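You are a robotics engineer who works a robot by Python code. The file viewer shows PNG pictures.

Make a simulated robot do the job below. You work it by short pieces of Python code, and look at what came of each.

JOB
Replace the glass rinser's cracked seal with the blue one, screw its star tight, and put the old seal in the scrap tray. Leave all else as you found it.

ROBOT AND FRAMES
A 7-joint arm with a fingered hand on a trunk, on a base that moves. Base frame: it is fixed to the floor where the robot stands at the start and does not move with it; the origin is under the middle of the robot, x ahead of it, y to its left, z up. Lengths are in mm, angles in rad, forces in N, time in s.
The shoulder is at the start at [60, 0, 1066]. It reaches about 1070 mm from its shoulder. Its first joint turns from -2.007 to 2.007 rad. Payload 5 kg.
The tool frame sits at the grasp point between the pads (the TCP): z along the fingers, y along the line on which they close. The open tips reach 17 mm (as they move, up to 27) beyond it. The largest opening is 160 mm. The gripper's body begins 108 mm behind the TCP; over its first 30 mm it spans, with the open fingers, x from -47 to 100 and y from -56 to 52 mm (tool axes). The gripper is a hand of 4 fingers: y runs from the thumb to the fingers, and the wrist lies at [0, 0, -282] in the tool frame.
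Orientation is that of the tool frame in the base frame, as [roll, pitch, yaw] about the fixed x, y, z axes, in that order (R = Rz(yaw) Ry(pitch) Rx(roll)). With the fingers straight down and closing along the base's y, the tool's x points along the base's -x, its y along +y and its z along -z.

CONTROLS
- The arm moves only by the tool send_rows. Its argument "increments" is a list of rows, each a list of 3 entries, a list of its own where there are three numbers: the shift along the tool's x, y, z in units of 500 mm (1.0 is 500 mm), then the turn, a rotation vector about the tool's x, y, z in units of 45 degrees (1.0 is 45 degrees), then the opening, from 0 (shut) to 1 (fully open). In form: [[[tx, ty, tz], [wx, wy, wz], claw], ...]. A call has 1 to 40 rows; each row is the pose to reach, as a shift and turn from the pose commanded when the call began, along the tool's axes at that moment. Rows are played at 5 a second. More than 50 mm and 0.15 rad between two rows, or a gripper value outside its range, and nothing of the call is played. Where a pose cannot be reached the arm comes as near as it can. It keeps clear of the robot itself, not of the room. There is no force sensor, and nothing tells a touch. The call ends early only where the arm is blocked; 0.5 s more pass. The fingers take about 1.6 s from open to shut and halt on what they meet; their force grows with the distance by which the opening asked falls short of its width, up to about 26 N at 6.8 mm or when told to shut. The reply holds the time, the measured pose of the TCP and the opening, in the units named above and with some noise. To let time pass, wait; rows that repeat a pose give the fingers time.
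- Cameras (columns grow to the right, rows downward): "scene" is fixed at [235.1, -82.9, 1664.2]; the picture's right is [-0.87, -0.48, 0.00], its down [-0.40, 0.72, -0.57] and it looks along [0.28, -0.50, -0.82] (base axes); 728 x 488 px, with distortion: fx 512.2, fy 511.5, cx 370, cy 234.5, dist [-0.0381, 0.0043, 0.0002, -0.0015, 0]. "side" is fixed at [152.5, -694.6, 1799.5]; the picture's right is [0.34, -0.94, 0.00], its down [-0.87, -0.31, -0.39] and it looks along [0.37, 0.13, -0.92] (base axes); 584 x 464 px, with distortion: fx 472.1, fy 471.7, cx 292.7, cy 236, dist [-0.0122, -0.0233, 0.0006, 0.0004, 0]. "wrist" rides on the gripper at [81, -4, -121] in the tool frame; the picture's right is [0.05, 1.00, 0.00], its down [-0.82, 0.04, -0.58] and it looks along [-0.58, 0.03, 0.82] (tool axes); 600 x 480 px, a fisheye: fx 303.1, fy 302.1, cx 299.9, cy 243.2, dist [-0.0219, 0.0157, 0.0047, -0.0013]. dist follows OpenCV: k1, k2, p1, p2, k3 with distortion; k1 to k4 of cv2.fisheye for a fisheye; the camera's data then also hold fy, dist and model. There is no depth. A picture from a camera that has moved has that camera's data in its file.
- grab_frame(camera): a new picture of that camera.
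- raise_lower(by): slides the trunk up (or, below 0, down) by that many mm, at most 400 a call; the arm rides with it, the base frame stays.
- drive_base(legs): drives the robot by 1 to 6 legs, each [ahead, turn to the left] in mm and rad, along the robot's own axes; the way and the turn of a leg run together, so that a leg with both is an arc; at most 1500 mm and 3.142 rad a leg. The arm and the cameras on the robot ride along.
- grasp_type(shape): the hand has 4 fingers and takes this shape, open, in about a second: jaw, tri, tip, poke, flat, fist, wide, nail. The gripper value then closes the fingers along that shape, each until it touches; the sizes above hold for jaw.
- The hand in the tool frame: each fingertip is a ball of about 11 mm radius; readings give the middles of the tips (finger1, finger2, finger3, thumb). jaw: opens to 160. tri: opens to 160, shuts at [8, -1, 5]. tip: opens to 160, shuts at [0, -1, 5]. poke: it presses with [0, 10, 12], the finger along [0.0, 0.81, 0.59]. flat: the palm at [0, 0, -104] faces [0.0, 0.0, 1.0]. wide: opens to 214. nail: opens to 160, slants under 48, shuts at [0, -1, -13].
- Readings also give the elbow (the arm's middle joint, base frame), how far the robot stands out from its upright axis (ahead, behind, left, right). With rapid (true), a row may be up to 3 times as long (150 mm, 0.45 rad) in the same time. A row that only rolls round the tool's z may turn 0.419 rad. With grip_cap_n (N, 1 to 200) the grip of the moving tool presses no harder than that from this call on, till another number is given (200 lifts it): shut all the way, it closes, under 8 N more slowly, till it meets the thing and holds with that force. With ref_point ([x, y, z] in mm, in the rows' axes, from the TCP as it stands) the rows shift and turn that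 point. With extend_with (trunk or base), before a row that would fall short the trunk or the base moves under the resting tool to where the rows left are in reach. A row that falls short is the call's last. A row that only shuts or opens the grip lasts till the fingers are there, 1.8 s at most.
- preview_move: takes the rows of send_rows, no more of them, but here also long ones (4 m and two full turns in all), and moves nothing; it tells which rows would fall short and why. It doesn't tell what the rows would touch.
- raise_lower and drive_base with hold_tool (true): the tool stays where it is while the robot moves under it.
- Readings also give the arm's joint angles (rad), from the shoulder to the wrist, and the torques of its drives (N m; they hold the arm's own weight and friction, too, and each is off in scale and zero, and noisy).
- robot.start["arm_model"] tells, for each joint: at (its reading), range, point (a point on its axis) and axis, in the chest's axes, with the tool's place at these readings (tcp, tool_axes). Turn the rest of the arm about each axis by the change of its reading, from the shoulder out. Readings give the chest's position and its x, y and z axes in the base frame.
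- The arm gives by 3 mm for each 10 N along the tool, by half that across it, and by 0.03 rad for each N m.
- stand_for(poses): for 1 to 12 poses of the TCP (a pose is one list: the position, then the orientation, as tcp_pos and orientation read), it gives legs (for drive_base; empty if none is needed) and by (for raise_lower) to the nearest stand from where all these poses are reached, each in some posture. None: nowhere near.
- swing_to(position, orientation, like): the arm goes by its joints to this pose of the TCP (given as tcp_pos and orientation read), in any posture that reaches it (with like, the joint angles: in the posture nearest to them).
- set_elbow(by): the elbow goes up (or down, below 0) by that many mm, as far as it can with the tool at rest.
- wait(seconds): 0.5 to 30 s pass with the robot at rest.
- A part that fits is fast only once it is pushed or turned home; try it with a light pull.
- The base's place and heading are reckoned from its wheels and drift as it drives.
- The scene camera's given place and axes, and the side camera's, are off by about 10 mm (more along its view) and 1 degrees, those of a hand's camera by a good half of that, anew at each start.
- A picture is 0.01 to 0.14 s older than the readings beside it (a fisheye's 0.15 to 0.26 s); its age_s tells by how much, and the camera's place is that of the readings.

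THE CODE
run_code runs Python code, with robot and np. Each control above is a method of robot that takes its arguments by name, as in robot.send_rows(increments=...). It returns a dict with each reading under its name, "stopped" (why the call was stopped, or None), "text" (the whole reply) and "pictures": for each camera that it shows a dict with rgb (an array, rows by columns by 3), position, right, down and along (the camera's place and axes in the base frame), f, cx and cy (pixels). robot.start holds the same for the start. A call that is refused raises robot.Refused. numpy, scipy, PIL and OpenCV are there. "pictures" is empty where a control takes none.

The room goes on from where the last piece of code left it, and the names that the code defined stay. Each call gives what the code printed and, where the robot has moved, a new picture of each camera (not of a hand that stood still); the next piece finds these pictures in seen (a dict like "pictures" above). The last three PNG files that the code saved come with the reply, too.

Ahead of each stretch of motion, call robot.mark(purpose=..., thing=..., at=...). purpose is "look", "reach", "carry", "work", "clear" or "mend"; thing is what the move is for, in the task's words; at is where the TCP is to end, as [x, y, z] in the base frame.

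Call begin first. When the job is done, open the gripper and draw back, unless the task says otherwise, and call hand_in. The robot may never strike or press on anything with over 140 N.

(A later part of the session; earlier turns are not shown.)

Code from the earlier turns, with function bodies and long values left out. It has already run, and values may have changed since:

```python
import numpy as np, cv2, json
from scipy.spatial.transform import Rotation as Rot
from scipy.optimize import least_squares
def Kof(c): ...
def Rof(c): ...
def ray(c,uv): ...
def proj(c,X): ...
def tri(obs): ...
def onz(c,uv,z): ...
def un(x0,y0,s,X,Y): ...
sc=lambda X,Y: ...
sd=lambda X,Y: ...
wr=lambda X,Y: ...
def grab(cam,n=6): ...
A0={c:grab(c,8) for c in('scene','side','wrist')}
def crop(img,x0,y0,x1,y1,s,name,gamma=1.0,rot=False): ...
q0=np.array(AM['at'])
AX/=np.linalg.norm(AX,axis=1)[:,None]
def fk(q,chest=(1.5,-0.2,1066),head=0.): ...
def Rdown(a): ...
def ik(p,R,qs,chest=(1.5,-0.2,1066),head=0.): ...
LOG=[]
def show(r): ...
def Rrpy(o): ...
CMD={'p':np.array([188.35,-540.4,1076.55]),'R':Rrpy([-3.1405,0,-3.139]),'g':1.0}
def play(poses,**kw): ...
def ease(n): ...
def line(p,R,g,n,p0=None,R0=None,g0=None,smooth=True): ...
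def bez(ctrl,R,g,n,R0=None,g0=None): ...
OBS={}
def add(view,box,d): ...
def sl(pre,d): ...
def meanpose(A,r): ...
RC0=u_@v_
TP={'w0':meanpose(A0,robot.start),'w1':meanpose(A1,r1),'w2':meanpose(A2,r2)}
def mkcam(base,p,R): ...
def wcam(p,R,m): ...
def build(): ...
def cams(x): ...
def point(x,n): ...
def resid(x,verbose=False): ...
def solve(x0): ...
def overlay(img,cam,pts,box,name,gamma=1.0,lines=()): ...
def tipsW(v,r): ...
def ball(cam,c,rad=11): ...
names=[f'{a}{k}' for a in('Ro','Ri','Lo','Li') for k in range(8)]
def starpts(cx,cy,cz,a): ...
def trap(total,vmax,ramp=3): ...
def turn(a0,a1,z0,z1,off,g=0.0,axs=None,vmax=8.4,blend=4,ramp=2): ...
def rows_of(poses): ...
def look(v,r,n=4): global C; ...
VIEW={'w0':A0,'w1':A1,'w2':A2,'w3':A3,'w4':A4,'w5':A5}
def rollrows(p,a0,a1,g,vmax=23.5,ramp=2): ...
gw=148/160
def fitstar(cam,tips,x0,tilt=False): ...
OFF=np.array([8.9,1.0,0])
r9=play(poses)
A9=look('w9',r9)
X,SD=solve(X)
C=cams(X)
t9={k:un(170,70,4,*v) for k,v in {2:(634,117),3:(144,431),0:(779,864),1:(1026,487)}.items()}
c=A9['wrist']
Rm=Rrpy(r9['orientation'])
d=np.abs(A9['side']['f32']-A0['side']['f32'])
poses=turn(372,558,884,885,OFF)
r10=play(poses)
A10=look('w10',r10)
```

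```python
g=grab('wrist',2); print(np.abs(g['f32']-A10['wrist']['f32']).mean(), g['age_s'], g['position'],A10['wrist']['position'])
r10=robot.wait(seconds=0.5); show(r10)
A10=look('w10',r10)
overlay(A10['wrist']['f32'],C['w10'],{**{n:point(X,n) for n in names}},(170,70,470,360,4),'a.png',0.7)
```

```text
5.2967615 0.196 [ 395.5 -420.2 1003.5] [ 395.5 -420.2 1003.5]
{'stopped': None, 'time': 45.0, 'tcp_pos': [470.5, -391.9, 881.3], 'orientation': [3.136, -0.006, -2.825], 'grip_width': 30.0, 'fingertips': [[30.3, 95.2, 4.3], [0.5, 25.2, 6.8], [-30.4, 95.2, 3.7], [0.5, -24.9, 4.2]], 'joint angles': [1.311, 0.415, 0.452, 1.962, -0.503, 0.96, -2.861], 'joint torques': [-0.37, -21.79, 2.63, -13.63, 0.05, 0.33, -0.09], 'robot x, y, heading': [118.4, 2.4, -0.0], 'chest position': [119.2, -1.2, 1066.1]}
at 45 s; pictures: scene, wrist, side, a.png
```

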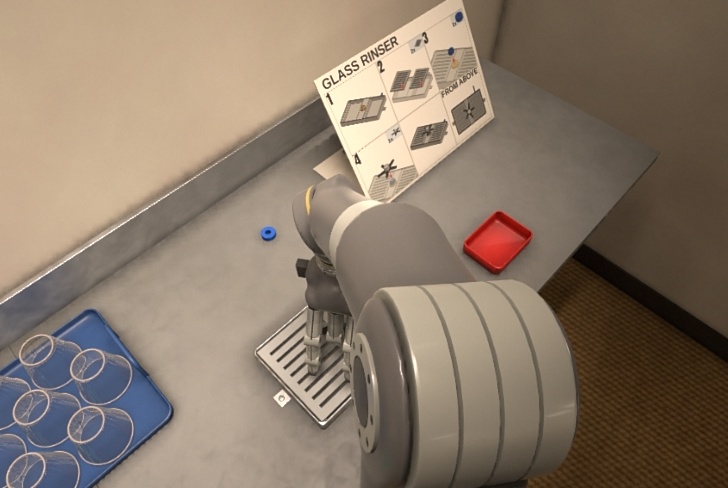

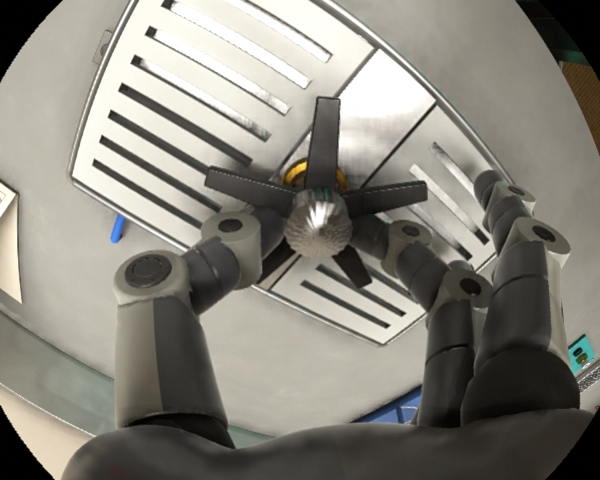

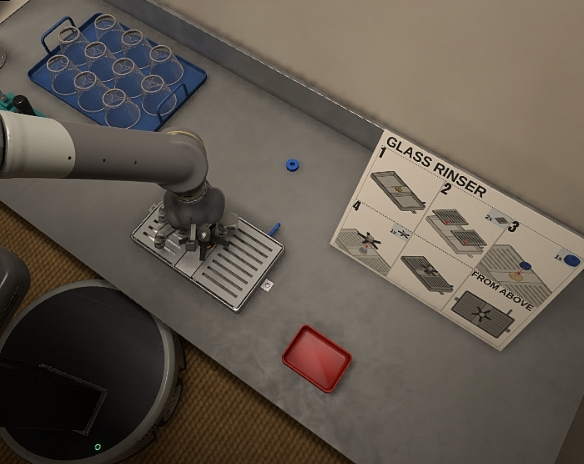

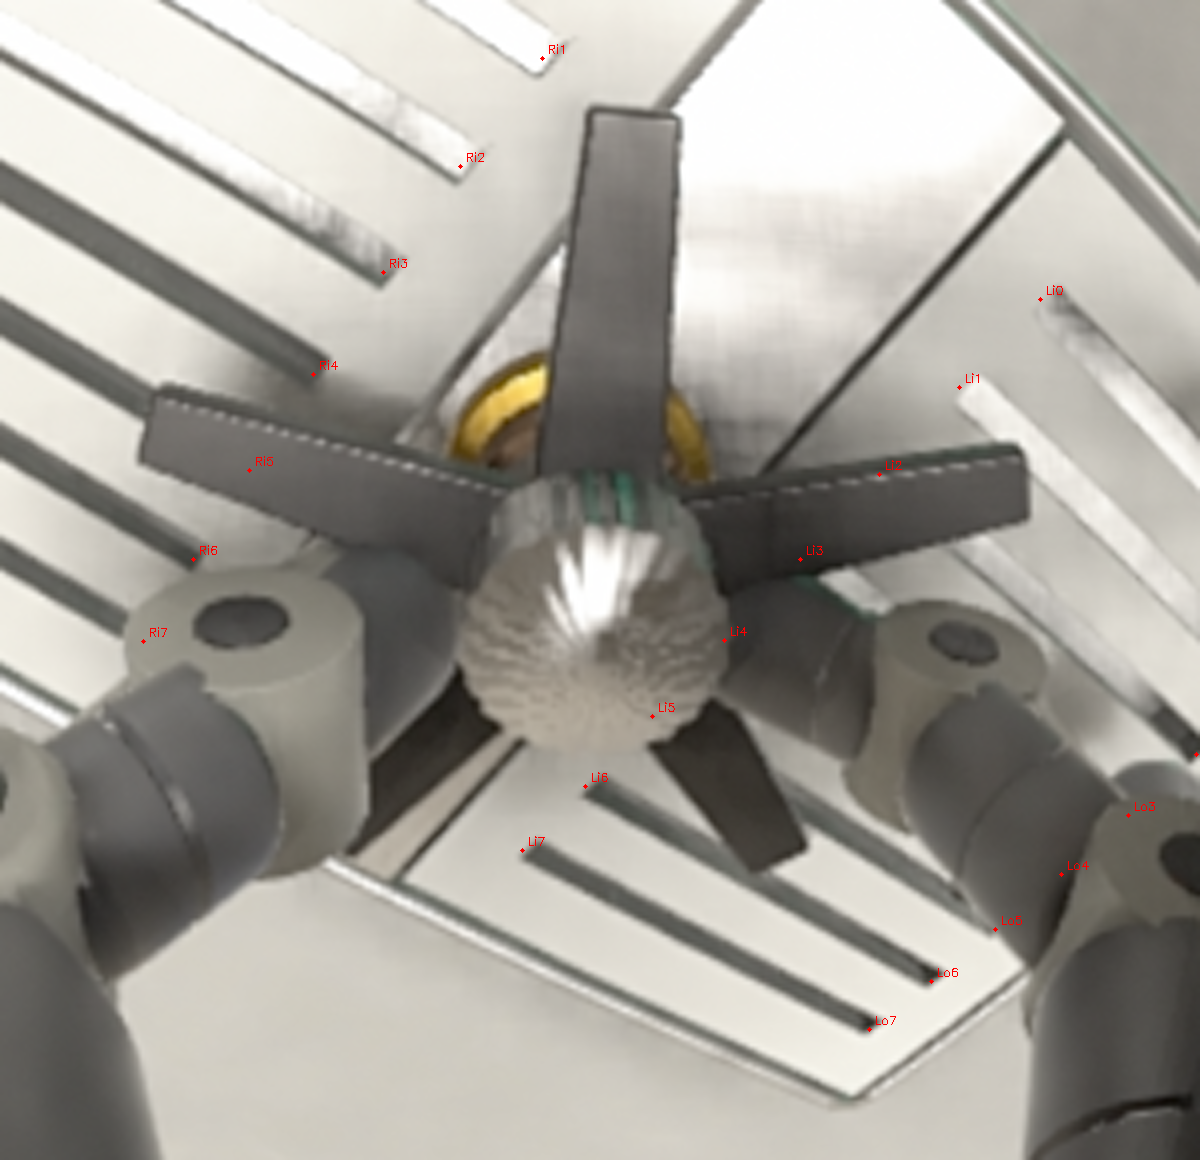

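```python
import time
add('w10',(170,70,4),{**sl('Ri',{1:(553,61),2:(470,167),3:(393,273),4:(320,373)}),**sl('Li',{0:(1048,301),1:(967,388),6:(591,785),7:(528,849)}),'Lo6':(935,978),'Lo7':(873,1024)})
OBS.pop('w9'); 
X,SD=solve(X); C=cams(X); print(X['star'],X['mount'],C['w10']['tp'][0],X['pose_w10'])
t10={k:un(170,70,4,*v) for k,v in {2:(635,116),3:(147,430),0:(782,862),1:(1027,487)}.items()}
print(fitstar(C['w10'],t10,[462,-393,880,54]),fitstar(C['w10'],t10,[462,-393,880,54],True))
for L in LOG: print(L['time'],L['tcp_pos'],L['joint angles'],L['joint torques'])
```

```text
[ 461.962 -392.909  876.902    0.681   55.363] [-1.59  -5.216 -4.388  0.003  0.007  0.001] [ 470.801 -392.318  881.687] [ 0.179 -1.106  0.208  0.001 -0.002  0.   ]
(array([ 461.588, -393.015,  880.618,   53.351]), np.float64(0.05098898790692207)) (array([ 461.598, -393.016,  880.59 ,   53.364,    0.001,   -0.   ]), np.float64(0.036783117749825615))
1.6 [188.3, -540.4, 1076.6] [0.719, 0.545, -1.196, 1.543, 0.0, 1.682, 2.251] [0.78, -16.52, -7.93, -12.25, -0.49, 0.21, -0.15]
2.5 [188.4, -540.4, 1076.5] [0.719, 0.545, -1.196, 1.543, 0.0, 1.682, 2.251] [0.6, -16.21, -8.4, -12.26, -0.58, 0.17, -0.11]
5.4 [456.6, -388.5, 964.2] [-0.103, 0.665, -1.393, 1.922, 0.309, 1.412, 2.714] [0.15, -14.28, -10.28, -10.34, -0.42, 0.17, -0.09]
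6.9 [472.0, -391.9, 907.8] [-0.044, 0.757, -1.293, 1.948, 0.463, 1.312, 2.693] [0.31, -16.32, -10.85, -9.83, -0.56, 0.31, -0.11]
10.6 [471.1, -392.8, 877.9] [-0.012, 0.799, -1.246, 1.967, 0.536, 1.26, 2.67] [-0.16, -18.2, -11.42, -11.13, 0.14, 0.87, 0.01]
13.6 [466.2, -384.0, 877.9] [0.138, 0.569, -0.97, 1.993, 0.316, 1.052, 1.728] [0.97, -18.21, -9.05, -13.9, -0.23, -0.76, -0.23]
20.9 [469.4, -398.9, 880.1] [0.972, 0.391, 0.033, 1.951, -0.262, 0.937, -2.19] [2.29, -26.61, -2.59, -17.67, -1.12, -0.68, -0.19]
23.4 [470.1, -390.9, 880.8] [1.363, 0.424, 0.511, 1.97, -0.529, 0.958, -3.009] [0.82, -24.39, 2.81, -16.61, -0.65, -0.26, -0.15]
29.9 [470.1, -391.3, 880.6] [0.236, 0.515, -0.84, 1.974, 0.227, 1.014, 2.627] [0.98, -16.56, -6.52, -10.42, -0.48, 0.13, -0.15]
39.3 [453.4, -392.9, 881.6] [0.777, 0.367, -0.215, 2.002, -0.131, 0.911, 0.065] [2.33, -23.41, -4.19, -14.82, -1.03, -0.32, -0.14]
44.5 [470.5, -391.9, 881.3] [1.311, 0.415, 0.452, 1.962, -0.503, 0.96, -2.861] [0.0, -21.33, 2.7, -13.9, -0.09, 0.36, -0.09]
45.0 [470.5, -391.9, 881.3] [1.311, 0.415, 0.452, 1.962, -0.503, 0.96, -2.861] [-0.37, -21.79, 2.63, -13.63, 0.05, 0.33, -0.09]
at 45 s; pictures: none, as the robot has not moved
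```

```python
def axes(q):
    R=np.eye(3);out=[]
    for i in range(7):
        out.append(R@AX[i]); R=R@Rot.from_rotvec(AX[i]*(q[i]-q0[i])).as_matrix()
    return out
def jac(q):
    p,R,js=fk(q); ax=axes(q); return np.array([np.r_[np.cross(a,(p-j)/1000),a] for a,j in zip(ax,js)])
def greg(q):
    p,R,js=fk(q); ax=axes(q); cols=[]
    for pt,last in ((js[3],3),(js[5],5),(p,7)):
        cols.append([np.cross(ax[i],(pt-js[i])/1000)[2] if i<last else 0 for i in range(7)])
    return np.array(cols).T
FREEI=[0,1,2,3,8]
Aa=np.vstack([greg(np.array(LOG[i]['joint angles'])) for i in FREEI]); bb=np.concatenate([LOG[i]['joint torques'] for i in FREEI])
Z=np.vstack([np.eye(7)]*len(FREEI)); M=np.hstack([Aa,Z]); M2=np.vstack([M,np.hstack([np.zeros((7,3)),np.eye(7)*0.3])])
gw_=np.linalg.lstsq(M2,np.r_[bb,np.zeros(7)],rcond=None)[0]; print(gw_,(M@gw_-bb).reshape(-1,7))
def force(L):
    q=np.array(L['joint angles']); t=np.array(L['joint torques'])-greg(q)@gw_[:3]-gw_[3:]; W=1/np.array([.5,.7,.5,.5,.15,.15,.05])
    J=jac(q)[:,[0,1,2,5]]; f=np.linalg.lstsq(J*W[:,None],t*W,rcond=None)[0]; return f
for L in LOG: print(L['time'],force(L))
```

```text
[34.929 33.706 -4.259  0.553  1.558 -1.555 -2.002 -0.498  0.194 -0.12 ] [[-0.227 -0.01  -0.42   0.1   -0.006 -0.014  0.03 ]
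 [-0.047 -0.32   0.05   0.11   0.084  0.026 -0.01 ]
 [ 0.405  0.331  0.329 -0.22  -0.076  0.02  -0.03 ]
 [ 0.245  0.226  0.221  0.292  0.06  -0.117 -0.01 ]
 [-0.426 -0.367 -0.041 -0.102 -0.016  0.068  0.03 ]]
1.6 [ 0.078 -0.038 -0.235  0.03 ]
2.5 [-0.207 -0.008 -0.106 -0.008]
5.4 [ 0.138  0.012  0.319 -0.029]
6.9 [-0.11   0.578  1.461 -0.006]
10.6 [ 2.418  1.191  5.307 -0.137]
13.6 [ 2.106 -4.146  4.627  0.107]
20.9 [-0.511 -4.274 14.478  0.063]
23.4 [ 1.163 -1.684 14.475  0.03 ]
29.9 [-0.015 -0.356 -0.915  0.022]
39.3 [-1.684 -2.669 10.537  0.015]
44.5 [ 1.397  1.281  8.441 -0.035]
45.0 [ 1.734  1.592  8.554 -0.037]
at 45 s; pictures: none, as the robot has not moved
```

```python
def look(v,r,n=4):
    global C
    time.sleep(0.5)
    A={c:grab(c,n) for c in('scene','side','wrist')}
    TP[v]=meanpose(A,r); X['pose_'+v]=np.zeros(6); C=cams(X); VIEW[v]=A; return A
p=CMD['p'].copy(); p[2]=881.8
robot.mark(purpose='reach',thing="glass rinser's star",at=[float(v) for v in p.round()])
poses=[(p,Rdown(558),0.0),(p,Rdown(558),gw)]+rollrows(p,558,197,gw)+[(p,Rdown(197),0.0)]
t=robot.preview_move(increments=rows_of(poses))['text']; print(t); assert t.startswith('every')
r=play(poses); print(force(r))
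assert r['stopped'] is None and 27<r['grip_width']<34
robot.mark(purpose='work',thing="glass rinser's star",at=[453,-395,886])
r11=play(turn(197,372,881.8,886,OFF)); print(force(r11))
A11=look('w11',r11)
overlay(A11['wrist']['f32'],C['w11'],{**{n:point(X,n) for n in names}},(170,70,470,360,4),'a.png',0.7)
```

```text
every row is in reach
fingertips at the last pose, as now bent (base frame): [[415.0, -309.0, 878.0], [464.0, -367.0, 876.0], [472.0, -292.0, 878.0], [478.0, -415.0, 878.0]]
{'stopped': None, 'time': 56.0, 'tcp_pos': [470.8, -391.9, 881.4], 'orientation': [3.142, -0.001, -2.845], 'grip_width': 30.4, 'fingertips': [[30.4, 121.9, -12.3], [0.8, 29.3, 7.4], [-30.5, 120.8, -11.0], [0.1, -29.1, 5.4]], 'joint angles': [0.202, 0.541, -0.894, 1.965, 0.262, 1.044, 2.758], 'joint torques': [1.15, -15.7, -7.11, -9.94, -0.8, 0.44, -0.15], 'robot x, y, heading': [118.4, 2.4, -0.0], 'chest position': [119.2, -0.8, 1065.7]}
err pos [ 0.227 -0.699 -0.4  ] err rot(deg,world) [-0.039  0.048 -0.006]
[-1.436  0.839 -0.573  0.025]
{'stopped': None, 'time': 60.9, 'tcp_pos': [454.6, -394.3, 882.5], 'orientation': [-3.141, 0.002, 0.209], 'grip_width': 29.0, 'fingertips': [[30.7, 93.5, 4.8], [-0.2, 25.3, 5.9], [-30.7, 95.1, 4.8], [0.2, -25.5, 3.1]], 'joint angles': [0.768, 0.367, -0.223, 1.993, -0.134, 0.927, 0.063], 'joint torques': [0.82, -22.81, -3.32, -16.1, -0.57, -0.59, -0.16], 'robot x, y, heading': [118.4, 2.4, -0.0], 'chest position': [119.4, -1.0, 1065.7]}
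err pos [ 1.713 -0.428 -3.5  ] err rot(deg,world) [ 0.009  0.119 -0.025]
[ 1.518 -3.145  9.255  0.035]
at 61 s; pictures: scene, wrist, side, a.png
```

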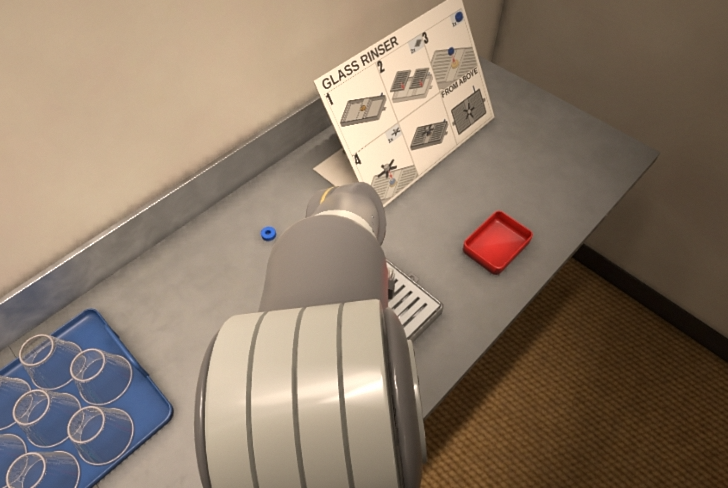

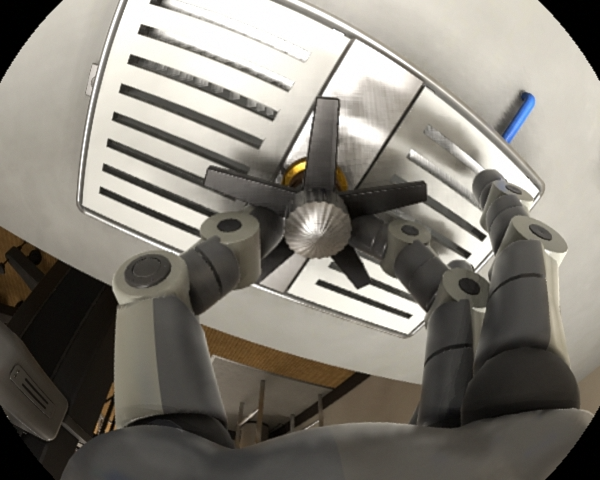

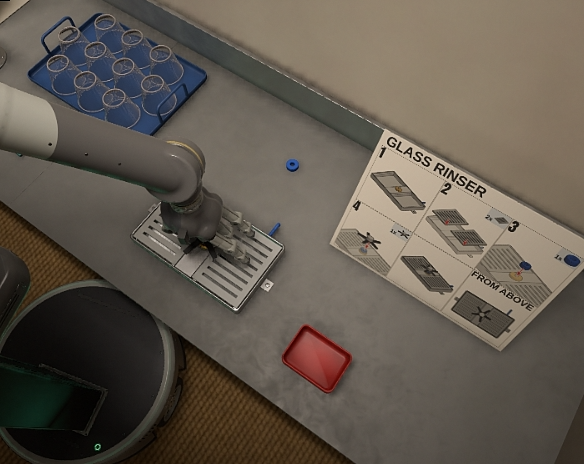

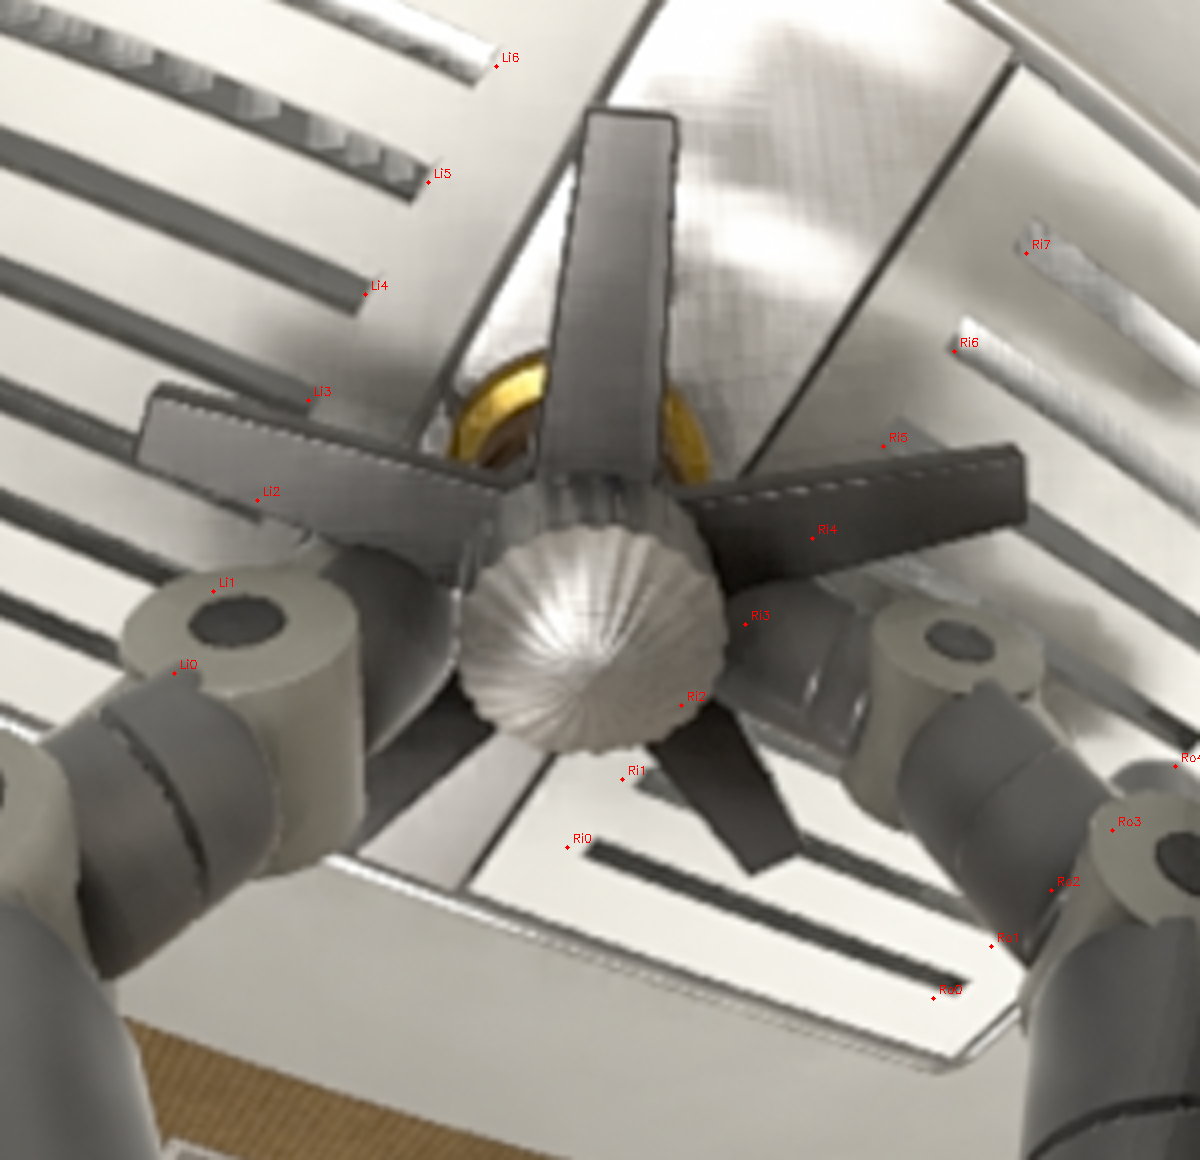

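```python
A11=look('w11',r11)
overlay(A11['wrist']['f32'],C['w11'],{**{n:point(X,n) for n in names}},(100,20,500,360,3),'a.png',0.7)
```

```text
at 61 s; pictures: a.png
```

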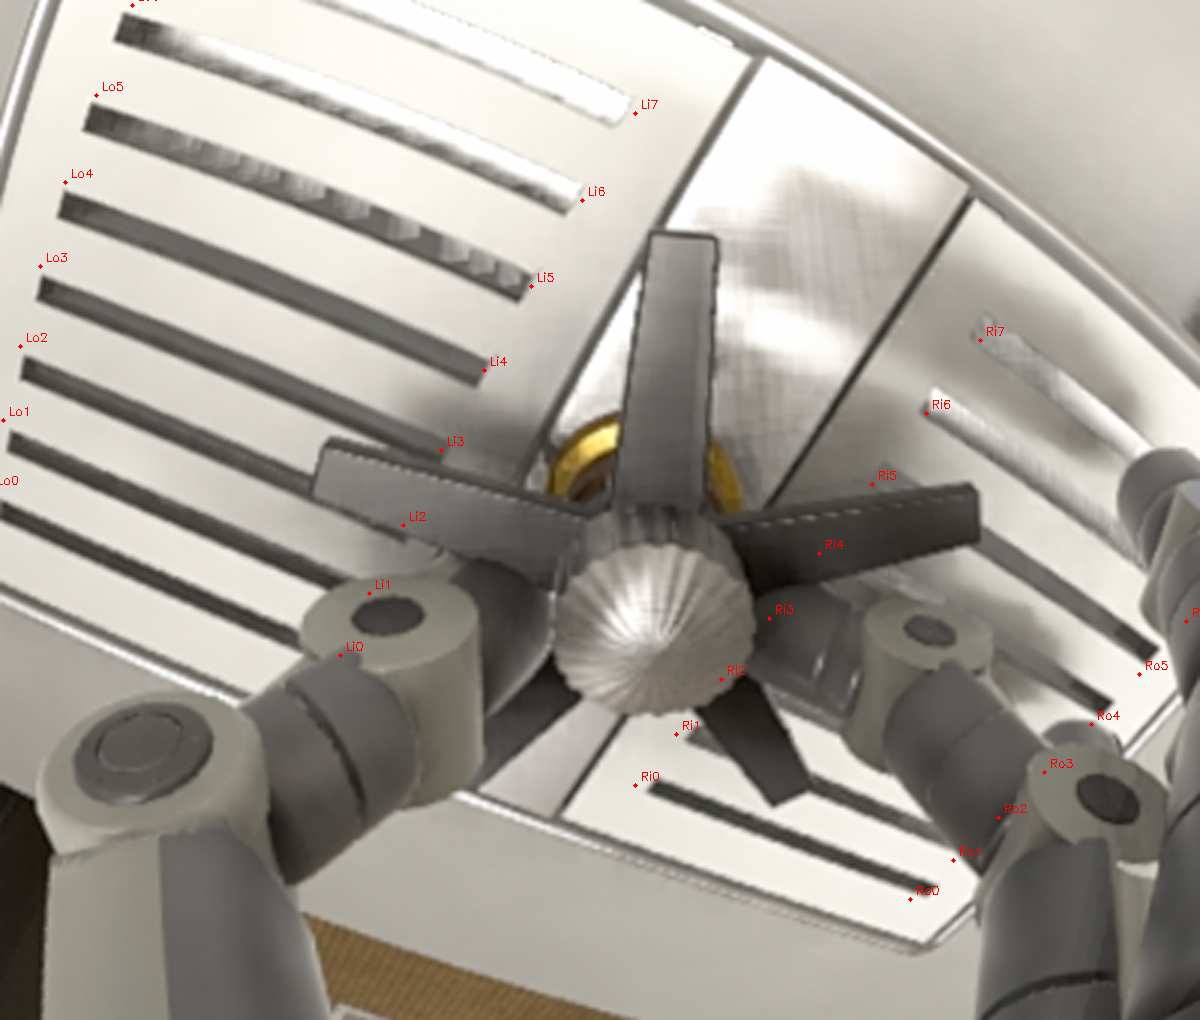

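```python
def pnp(cam,obs):
    P=np.array([point(X,n) for n in obs]); U=np.array(list(obs.values()))
    mk=lambda v:mkcam(cam,cam['position']+v[:3],Rof(cam)@Rot.from_rotvec(v[3:]).as_matrix().T)
    s=least_squares(lambda v:(proj(mk(v),P)-U).ravel(),np.zeros(6),x_scale=[1,1,1,.005,.005,.005]); print('pnp',s.x,np.sqrt((s.fun**2).mean())); return mk(s.x)
o={k:un(100,20,3,*v) for k,v in {'Lo6':(118,27),'Lo5':(86,116),'Lo4':(61,203),'Lo3':(40,287),'Lo2':(22,367),'Lo1':(10,441),'Li7':(624,110),'Li6':(575,199),'Li5':(527,288),'Li4':(483,374),'Ri7':(979,325),'Ri6':(928,400),'Ro5':(1156,657),'Ro4':(1109,709),'Ri0':(651,786),'Ro0':(932,891)}.items()}
c11=pnp(C['w11'],o)
t11={k:un(100,20,3,*v) for k,v in {2:(684,239),3:(320,473),0:(793,797),1:(978,517)}.items()}
print(fitstar(c11,t11,[462,-393,880,226]))
```

```text
pnp [-0.197 -2.539 -0.022  0.004 -0.003 -0.041] 0.24052523450863691
(array([ 461.13 , -393.263,  880.229,  224.855]), np.float64(0.1339065094384377))
at 61 s; pictures: none, as the robot has not moved
```

```python
robot.mark(purpose='work',thing="glass rinser's star",at=[470,-391,887])
poses=turn(372,558,886,887,OFF); poses.append(poses[-1])
r12=play(poses); print(force(r12))
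def look(v,r,n=4):
    global C
    A={c:grab(c,n) for c in('scene','side','wrist')}
    TP[v]=meanpose(A,r); X['pose_'+v]=np.zeros(6); C=cams(X); VIEW[v]=A; return A
A12=look('w12',r12)
overlay(A12['wrist']['f32'],C['w12'],{**{n:point(X,n) for n in names}},(170,70,470,360,4),'a.png',0.7)
```

```text
{'stopped': None, 'time': 66.2, 'tcp_pos': [472.0, -392.8, 883.1], 'orientation': [-3.14, -0.001, -2.827], 'grip_width': 28.7, 'fingertips': [[30.7, 93.5, 4.8], [-0.2, 25.3, 5.9], [-30.7, 95.1, 4.8], [0.2, -25.5, 3.1]], 'joint angles': [1.288, 0.401, 0.421, 1.969, -0.475, 0.951, -2.878], 'joint torques': [0.99, -22.45, 1.53, -13.9, -0.41, 0.62, -0.09], 'robot x, y, heading': [118.4, 2.4, -0.0], 'chest position': [119.5, -1.2, 1065.5]}
err pos [ 1.427 -1.599 -3.9  ] err rot(deg,world) [-0.104  0.026  0.025]
[-0.907  1.17  10.765 -0.036]
at 66 s; pictures: scene, wrist, side, a.png
```

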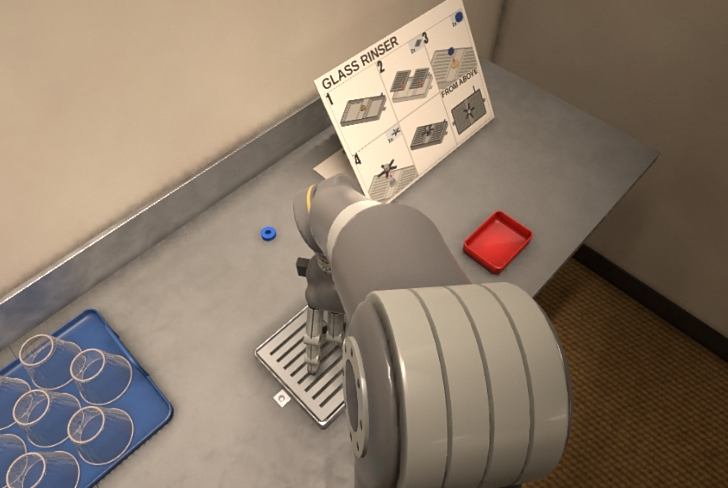

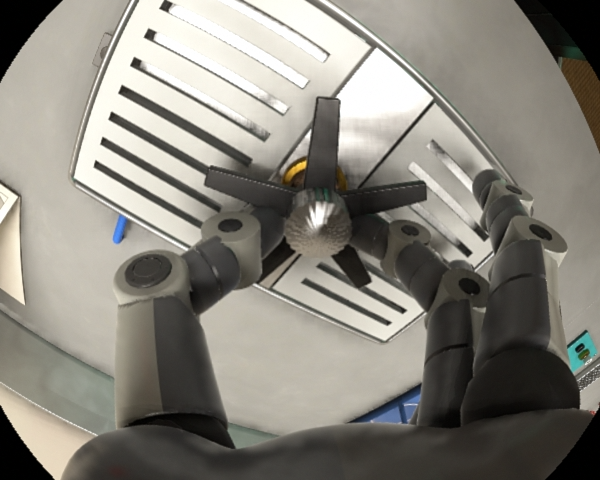

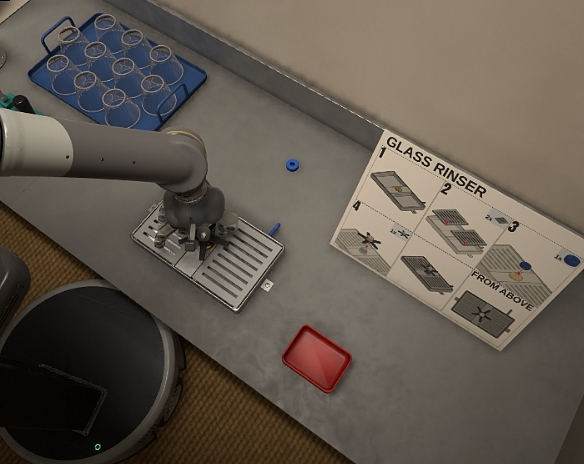

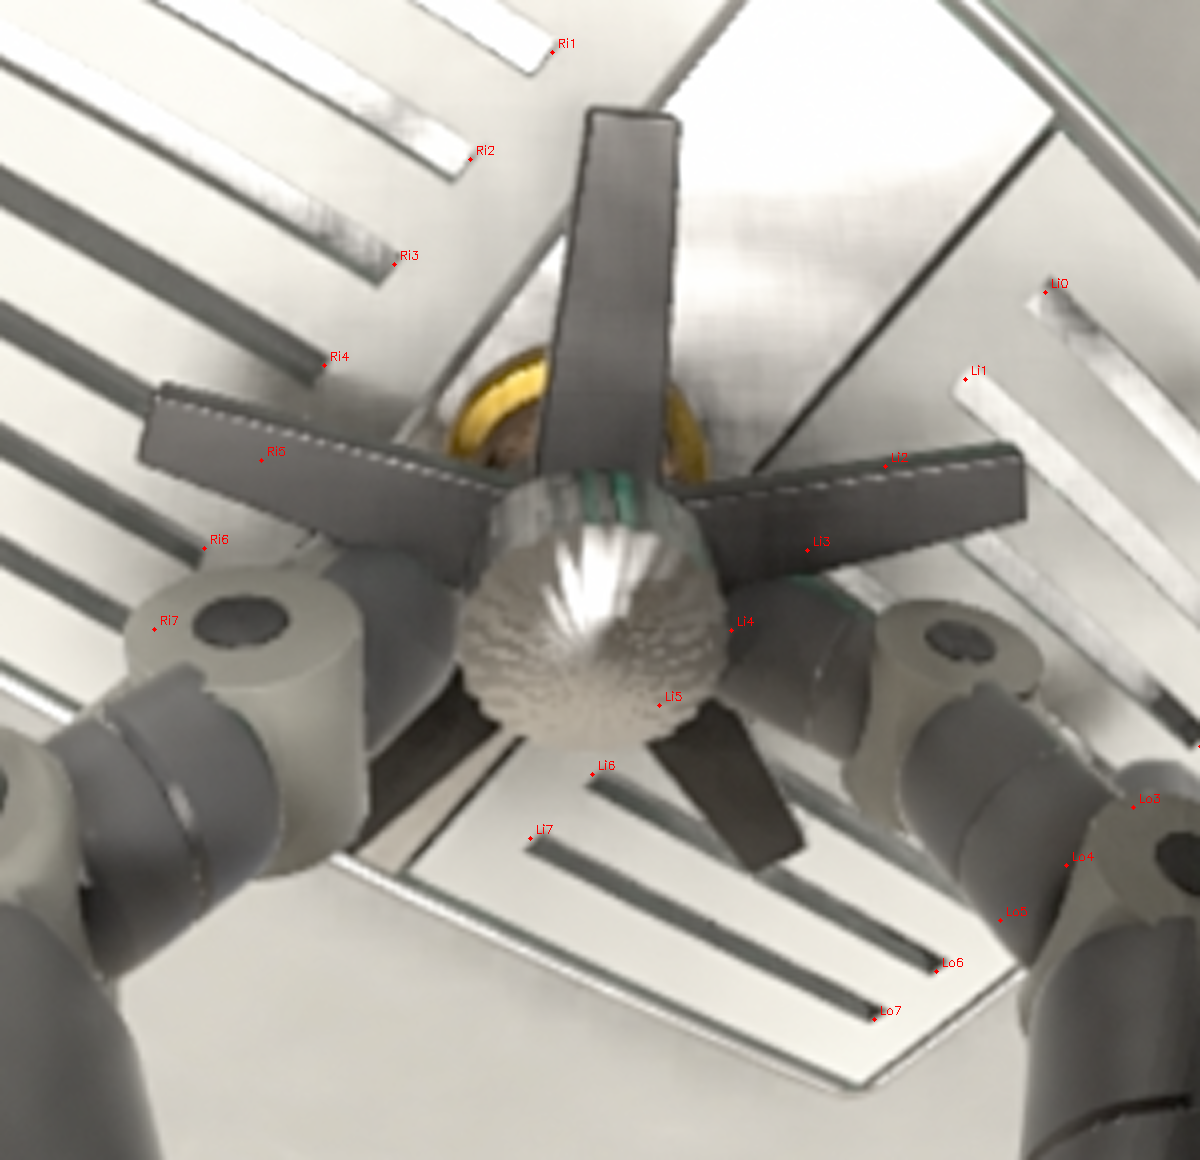

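```python
def regrip(a0,a1,z,thing="glass rinser's star"):
    p=CMD['p'].copy(); p[2]=z
    robot.mark(purpose='reach',thing=thing,at=[float(v) for v in p.round()])
    poses=[(p,Rdown(a0),0.0),(p,Rdown(a0),gw)]+rollrows(p,a0,a1,gw)+[(p,Rdown(a1),0.0)]
    t=robot.preview_move(increments=rows_of(poses))['text']; assert t.startswith('every'),t
    r=play(poses); print(force(r))
    assert r['stopped'] is None and 27<r['grip_width']<34
    return r
regrip(558,197,883.4)
robot.mark(purpose='work',thing="glass rinser's star",at=[453,-395,888])
poses=turn(197,372,883.4,887.5,OFF); poses.append(poses[-1])
r13=play(poses); print(force(r13))
A13=look('w13',r13)
overlay(A13['wrist']['f32'],C['w13'],{**{n:point(X,n) for n in names}},(170,70,470,360,4),'a.png',0.7)
```

```text
{'stopped': None, 'time': 77.4, 'tcp_pos': [471.8, -391.4, 884.1], 'orientation': [3.139, 0.0, -2.847], 'grip_width': 30.7, 'fingertips': [[29.7, 121.1, -10.9], [-0.5, 29.1, 6.8], [-30.0, 124.0, -15.2], [0.1, -29.5, 5.5]], 'joint angles': [0.192, 0.545, -0.908, 1.965, 0.269, 1.052, 2.747], 'joint torques': [1.15, -16.03, -7.27, -9.46, -0.83, 0.71, -0.06], 'robot x, y, heading': [118.4, 2.4, -0.0], 'chest position': [119.2, -0.4, 1066.2]}
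err pos [ 1.227 -0.199  0.7  ] err rot(deg,world) [ 0.142  0.043 -0.121]
[-2.041  1.925  0.419 -0.064]
{'stopped': None, 'time': 82.4, 'tcp_pos': [454.2, -392.7, 884.3], 'orientation': [3.14, 0.003, 0.208], 'grip_width': 29.6, 'fingertips': [[30.7, 93.4, 4.0], [1.1, 24.9, 6.2], [-30.0, 95.4, 5.1], [0.1, -25.9, 3.2]], 'joint angles': [0.759, 0.363, -0.232, 1.997, -0.134, 0.922, 0.066], 'joint torques': [0.62, -24.04, -3.81, -15.85, -0.62, -0.5, -0.04], 'robot x, y, heading': [118.4, 2.4, -0.0], 'chest position': [119.4, -0.5, 1065.7]}
err pos [ 1.313  1.172 -3.2  ] err rot(deg,world) [-0.125  0.149 -0.082]
[ 0.863 -2.794 11.171 -0.074]
at 82 s; pictures: scene, wrist, side, a.png
```

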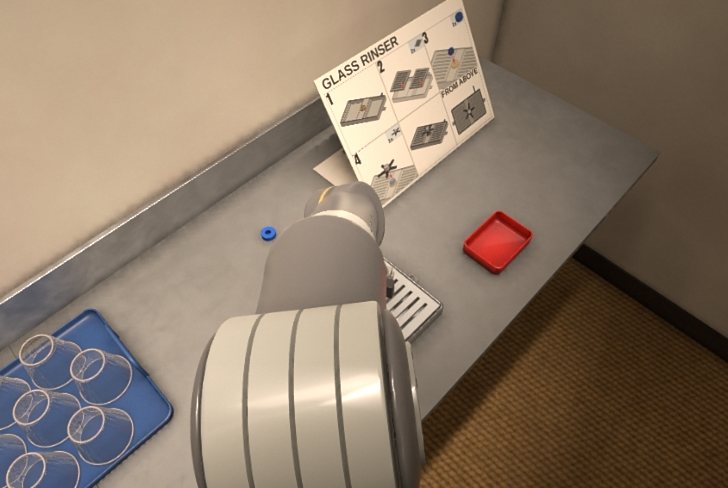

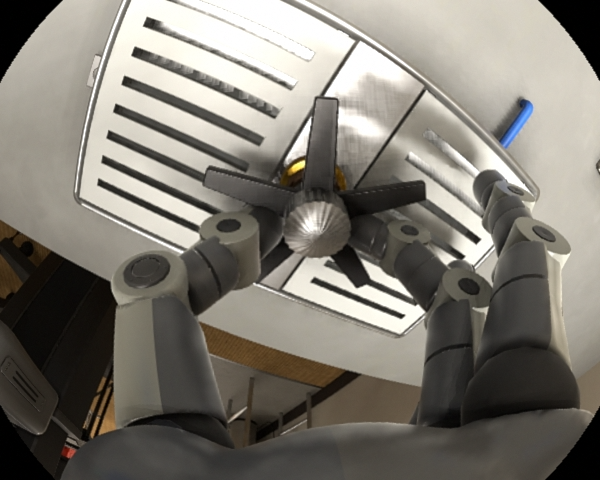

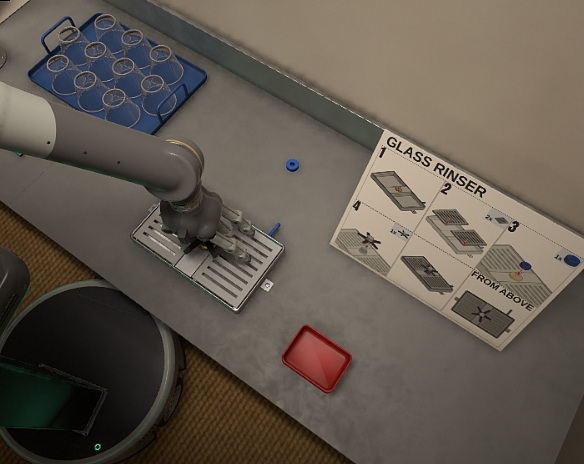

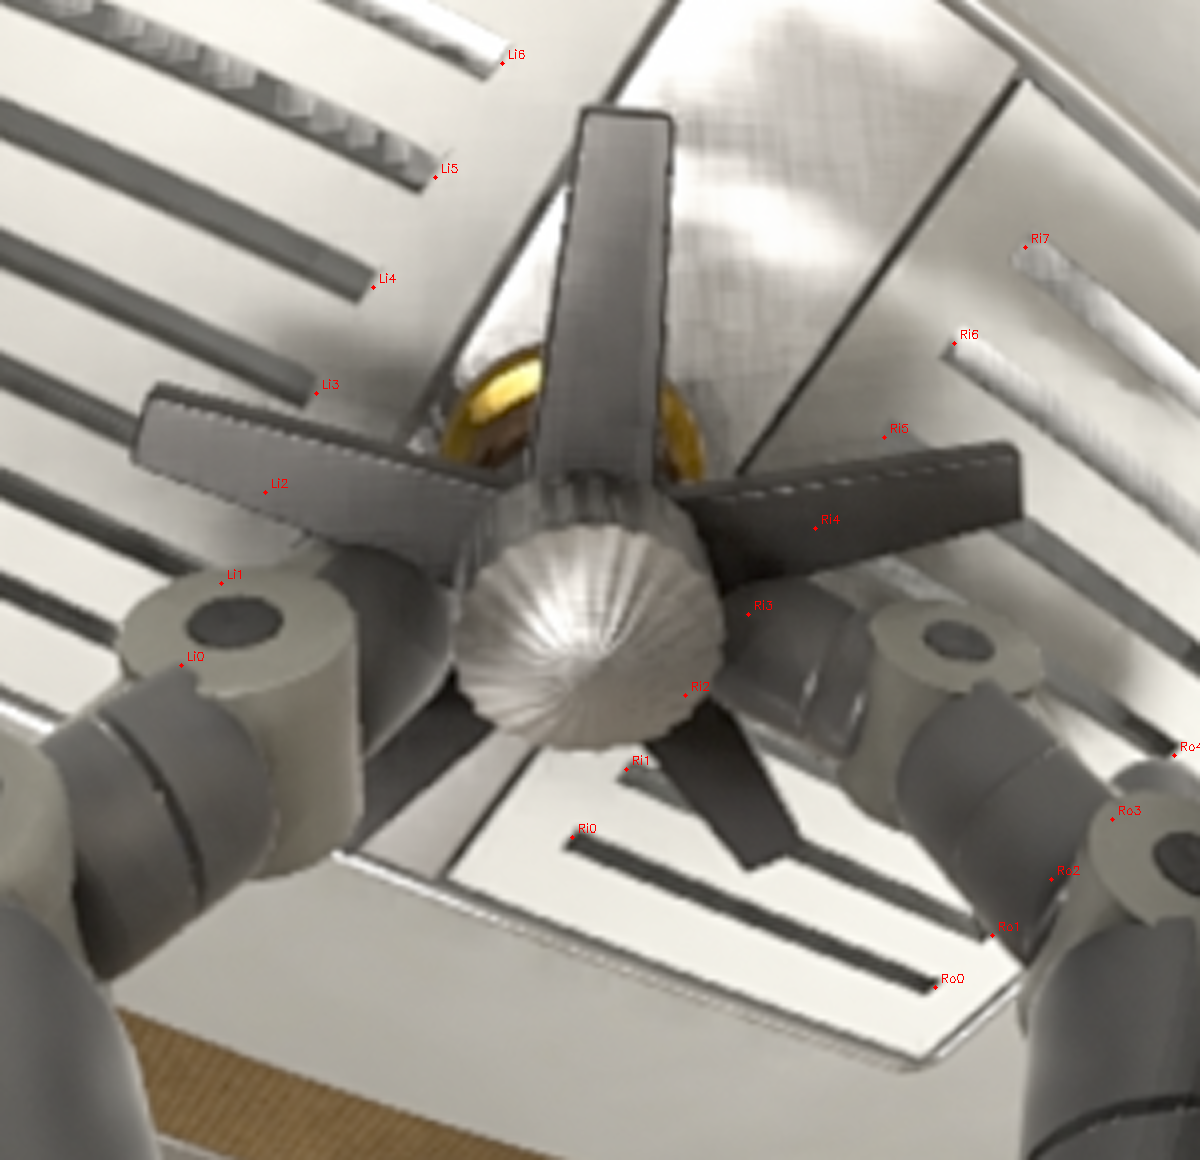

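```python
robot.mark(purpose='work',thing="glass rinser's star",at=[470,-391,889])
poses=turn(372,558,887.5,888.6,OFF); poses.append(poses[-1])
r14=play(poses); print(force(r14))
A14=look('w14',r14)
overlay(A14['wrist']['f32'],C['w14'],{**{n:point(X,n) for n in names}},(170,70,470,360,4),'a.png',0.7)
```

```text
{'stopped': None, 'time': 88.1, 'tcp_pos': [469.8, -392.0, 889.3], 'orientation': [-3.137, 0.001, -2.834], 'grip_width': 29.6, 'fingertips': [[30.0, 93.4, 4.8], [1.1, 24.9, 6.2], [-29.8, 93.3, 4.8], [0.0, -24.8, 3.1]], 'joint angles': [1.281, 0.393, 0.412, 1.967, -0.466, 0.956, -2.885], 'joint torques': [0.18, -17.16, 0.59, -10.04, -0.35, 0.31, -0.06], 'robot x, y, heading': [118.4, 2.4, -0.0], 'chest position': [119.0, -0.2, 1066.3]}
err pos [-0.773 -0.799  0.7  ] err rot(deg,world) [-0.233 -0.135 -0.376]
[ 0.265  0.619 -2.472 -0.056]
at 88 s; pictures: scene, wrist, side, a.png
```

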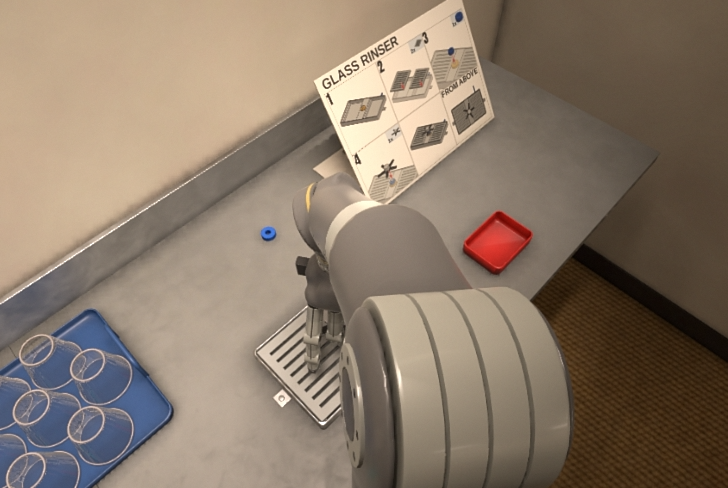

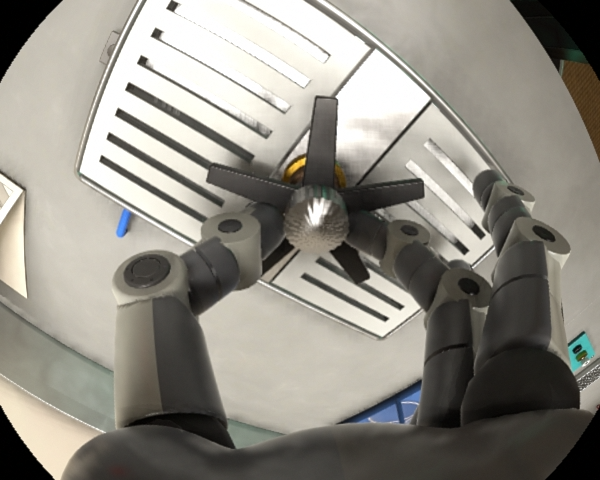

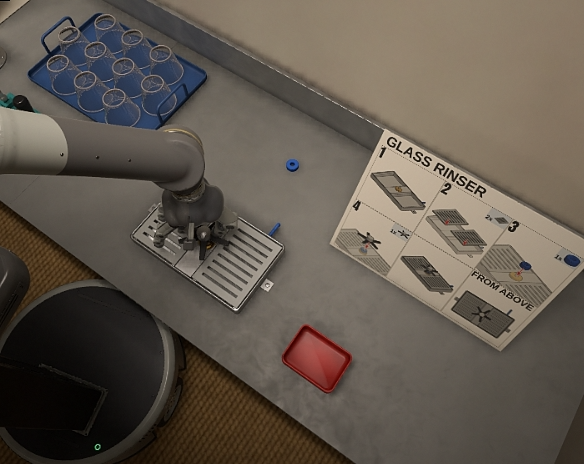

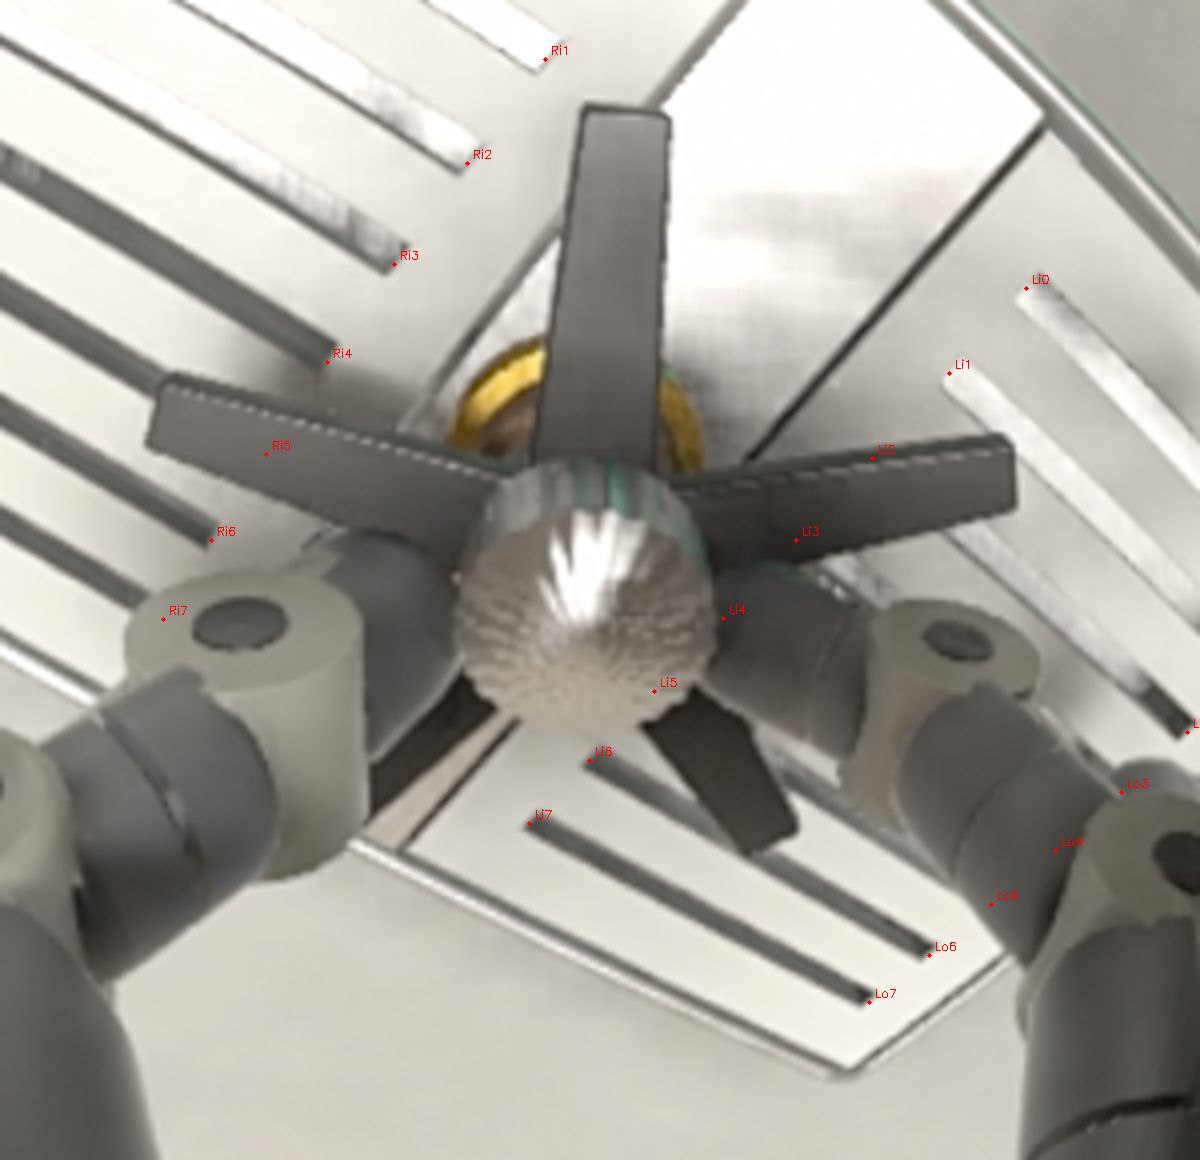

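```python
add('w14',(170,70,4),{**sl('Ri',{1:(550,57),2:(472,160),3:(398,260),4:(331,356),6:(214,534)}),**sl('Li',{0:(1027,287),1:(951,372),6:(590,759),7:(530,821)}),'Lo6':(929,951),'Lo7':(869,998),'Lo2':(1188,727)})
add('w12',(170,70,4),{**sl('Ri',{1:(543,60),2:(462,166),3:(387,272),4:(318,371),6:(203,557)}),**sl('Li',{0:(1038,291),1:(959,378),6:(594,778),7:(531,842)}),'Lo6':(938,968),'Lo7':(877,1015)})
add('w13',(170,70,4),{**sl('Li',{6:(498,62),5:(431,177),4:(369,288),3:(311,392)}),**sl('Ri',{7:(1020,251),6:(949,347),0:(568,839),1:(623,772)}),'Ro0':(932,989),'Ro4':(1175,750)})
for v in ('w9','w11'):
    TP.pop(v,None); X.pop('pose_'+v,None)
X,SD=solve(X); C=cams(X); print(X['star'],X['mount'])
TT={'w10':t10,'w12':{k:un(170,70,4,*v) for k,v in {2:(634,116),3:(147,428),0:(780,860),1:(1025,485)}.items()},
'w13':{k:un(170,70,4,*v) for k,v in {2:(627,115),3:(140,430),0:(774,858),1:(1020,484)}.items()},
'w14':{k:un(170,70,4,*v) for k,v in {2:(626,113),3:(155,417),0:(773,842),1:(1015,475)}.items()}}
for v,t in TT.items():
    a=54 if v!='w13' else 228
    f,e=fitstar(C[v],t,[462,-393,880,a],True); p,R=C[v]['tp']; print(v,p,f,e,'in tool',R.T@(f[:3]-p), fitstar(C[v],t,[462,-393,880,a])[0])
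```

```text
[ 461.907 -392.739  876.909    0.681   55.378] [-1.5   -5.143 -4.49   0.002  0.007  0.002]
w10 [ 470.84  -392.276  881.63 ] [ 461.516 -392.866  880.645   53.342    0.002   -0.   ] 0.03678311774981989 in tool [9.041 2.337 1.025] [ 461.503 -392.863  880.686   53.323]
w12 [ 470.563 -391.802  883.577] [ 461.28  -392.387  882.08    52.537   -0.002   -0.004] 0.10778979572242375 in tool [9.033 2.217 1.504] [ 461.281 -392.413  882.064   52.576]
w13 [ 452.761 -393.258  884.329] [ 461.959 -392.798  882.978  227.143    0.007   -0.   ] 0.11273912168782238 in tool [9.095 1.458 1.338] [ 461.915 -392.775  882.837  227.218]
w14 [ 470.39  -392.205  889.675] [ 461.407 -393.162  884.233   53.195    0.005    0.012] 0.1764706050369935 in tool [8.85  1.866 5.424] [ 461.415 -393.098  884.243   53.105]
at 88 s; pictures: none, as the robot has not moved
```

```python
p=CMD['p'].copy(); p2=p.copy(); p2[2]=882.2
robot.mark(purpose='mend',thing="glass rinser's star",at=[float(v) for v in p2.round()])
R=Rdown(557.3)
poses=[(p,Rdown(558),42/160),((p+p2)/2,R,42/160),(p2,R,42/160),(p2,R,0.0),(p2+[0,0,1.6],R,0.0),(p2+[0,0,3.2],R,0.0),(p2+[0,0,3.2],R,0.0)]
r15=play(poses); print(force(r15))
A15=look('w15',r15)
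overlay(A15['wrist']['f32'],C['w15'],{**{n:point(X,n) for n in names}},(170,70,470,360,4),'a.png',0.7)
```

```text
{'stopped': None, 'time': 91.3, 'tcp_pos': [470.0, -390.5, 885.0], 'orientation': [-3.141, 0.002, -2.843], 'grip_width': 30.2, 'fingertips': [[30.5, 108.6, -1.8], [0.4, 25.3, 5.9], [-30.3, 109.8, -2.5], [0.3, -28.0, 4.3]], 'joint angles': [1.278, 0.401, 0.408, 1.965, -0.466, 0.951, -2.873], 'joint torques': [0.52, -18.38, 0.73, -11.74, -0.46, 0.17, -0.11], 'robot x, y, heading': [118.4, 2.4, -0.0], 'chest position': [119.1, -0.3, 1066.2]}
err pos [-0.573  0.701 -0.4  ] err rot(deg,world) [ 0.001 -0.12  -0.192]
[ 0.361 -0.15   0.72  -0.013]
at 91 s; pictures: scene, wrist, side, a.png
```

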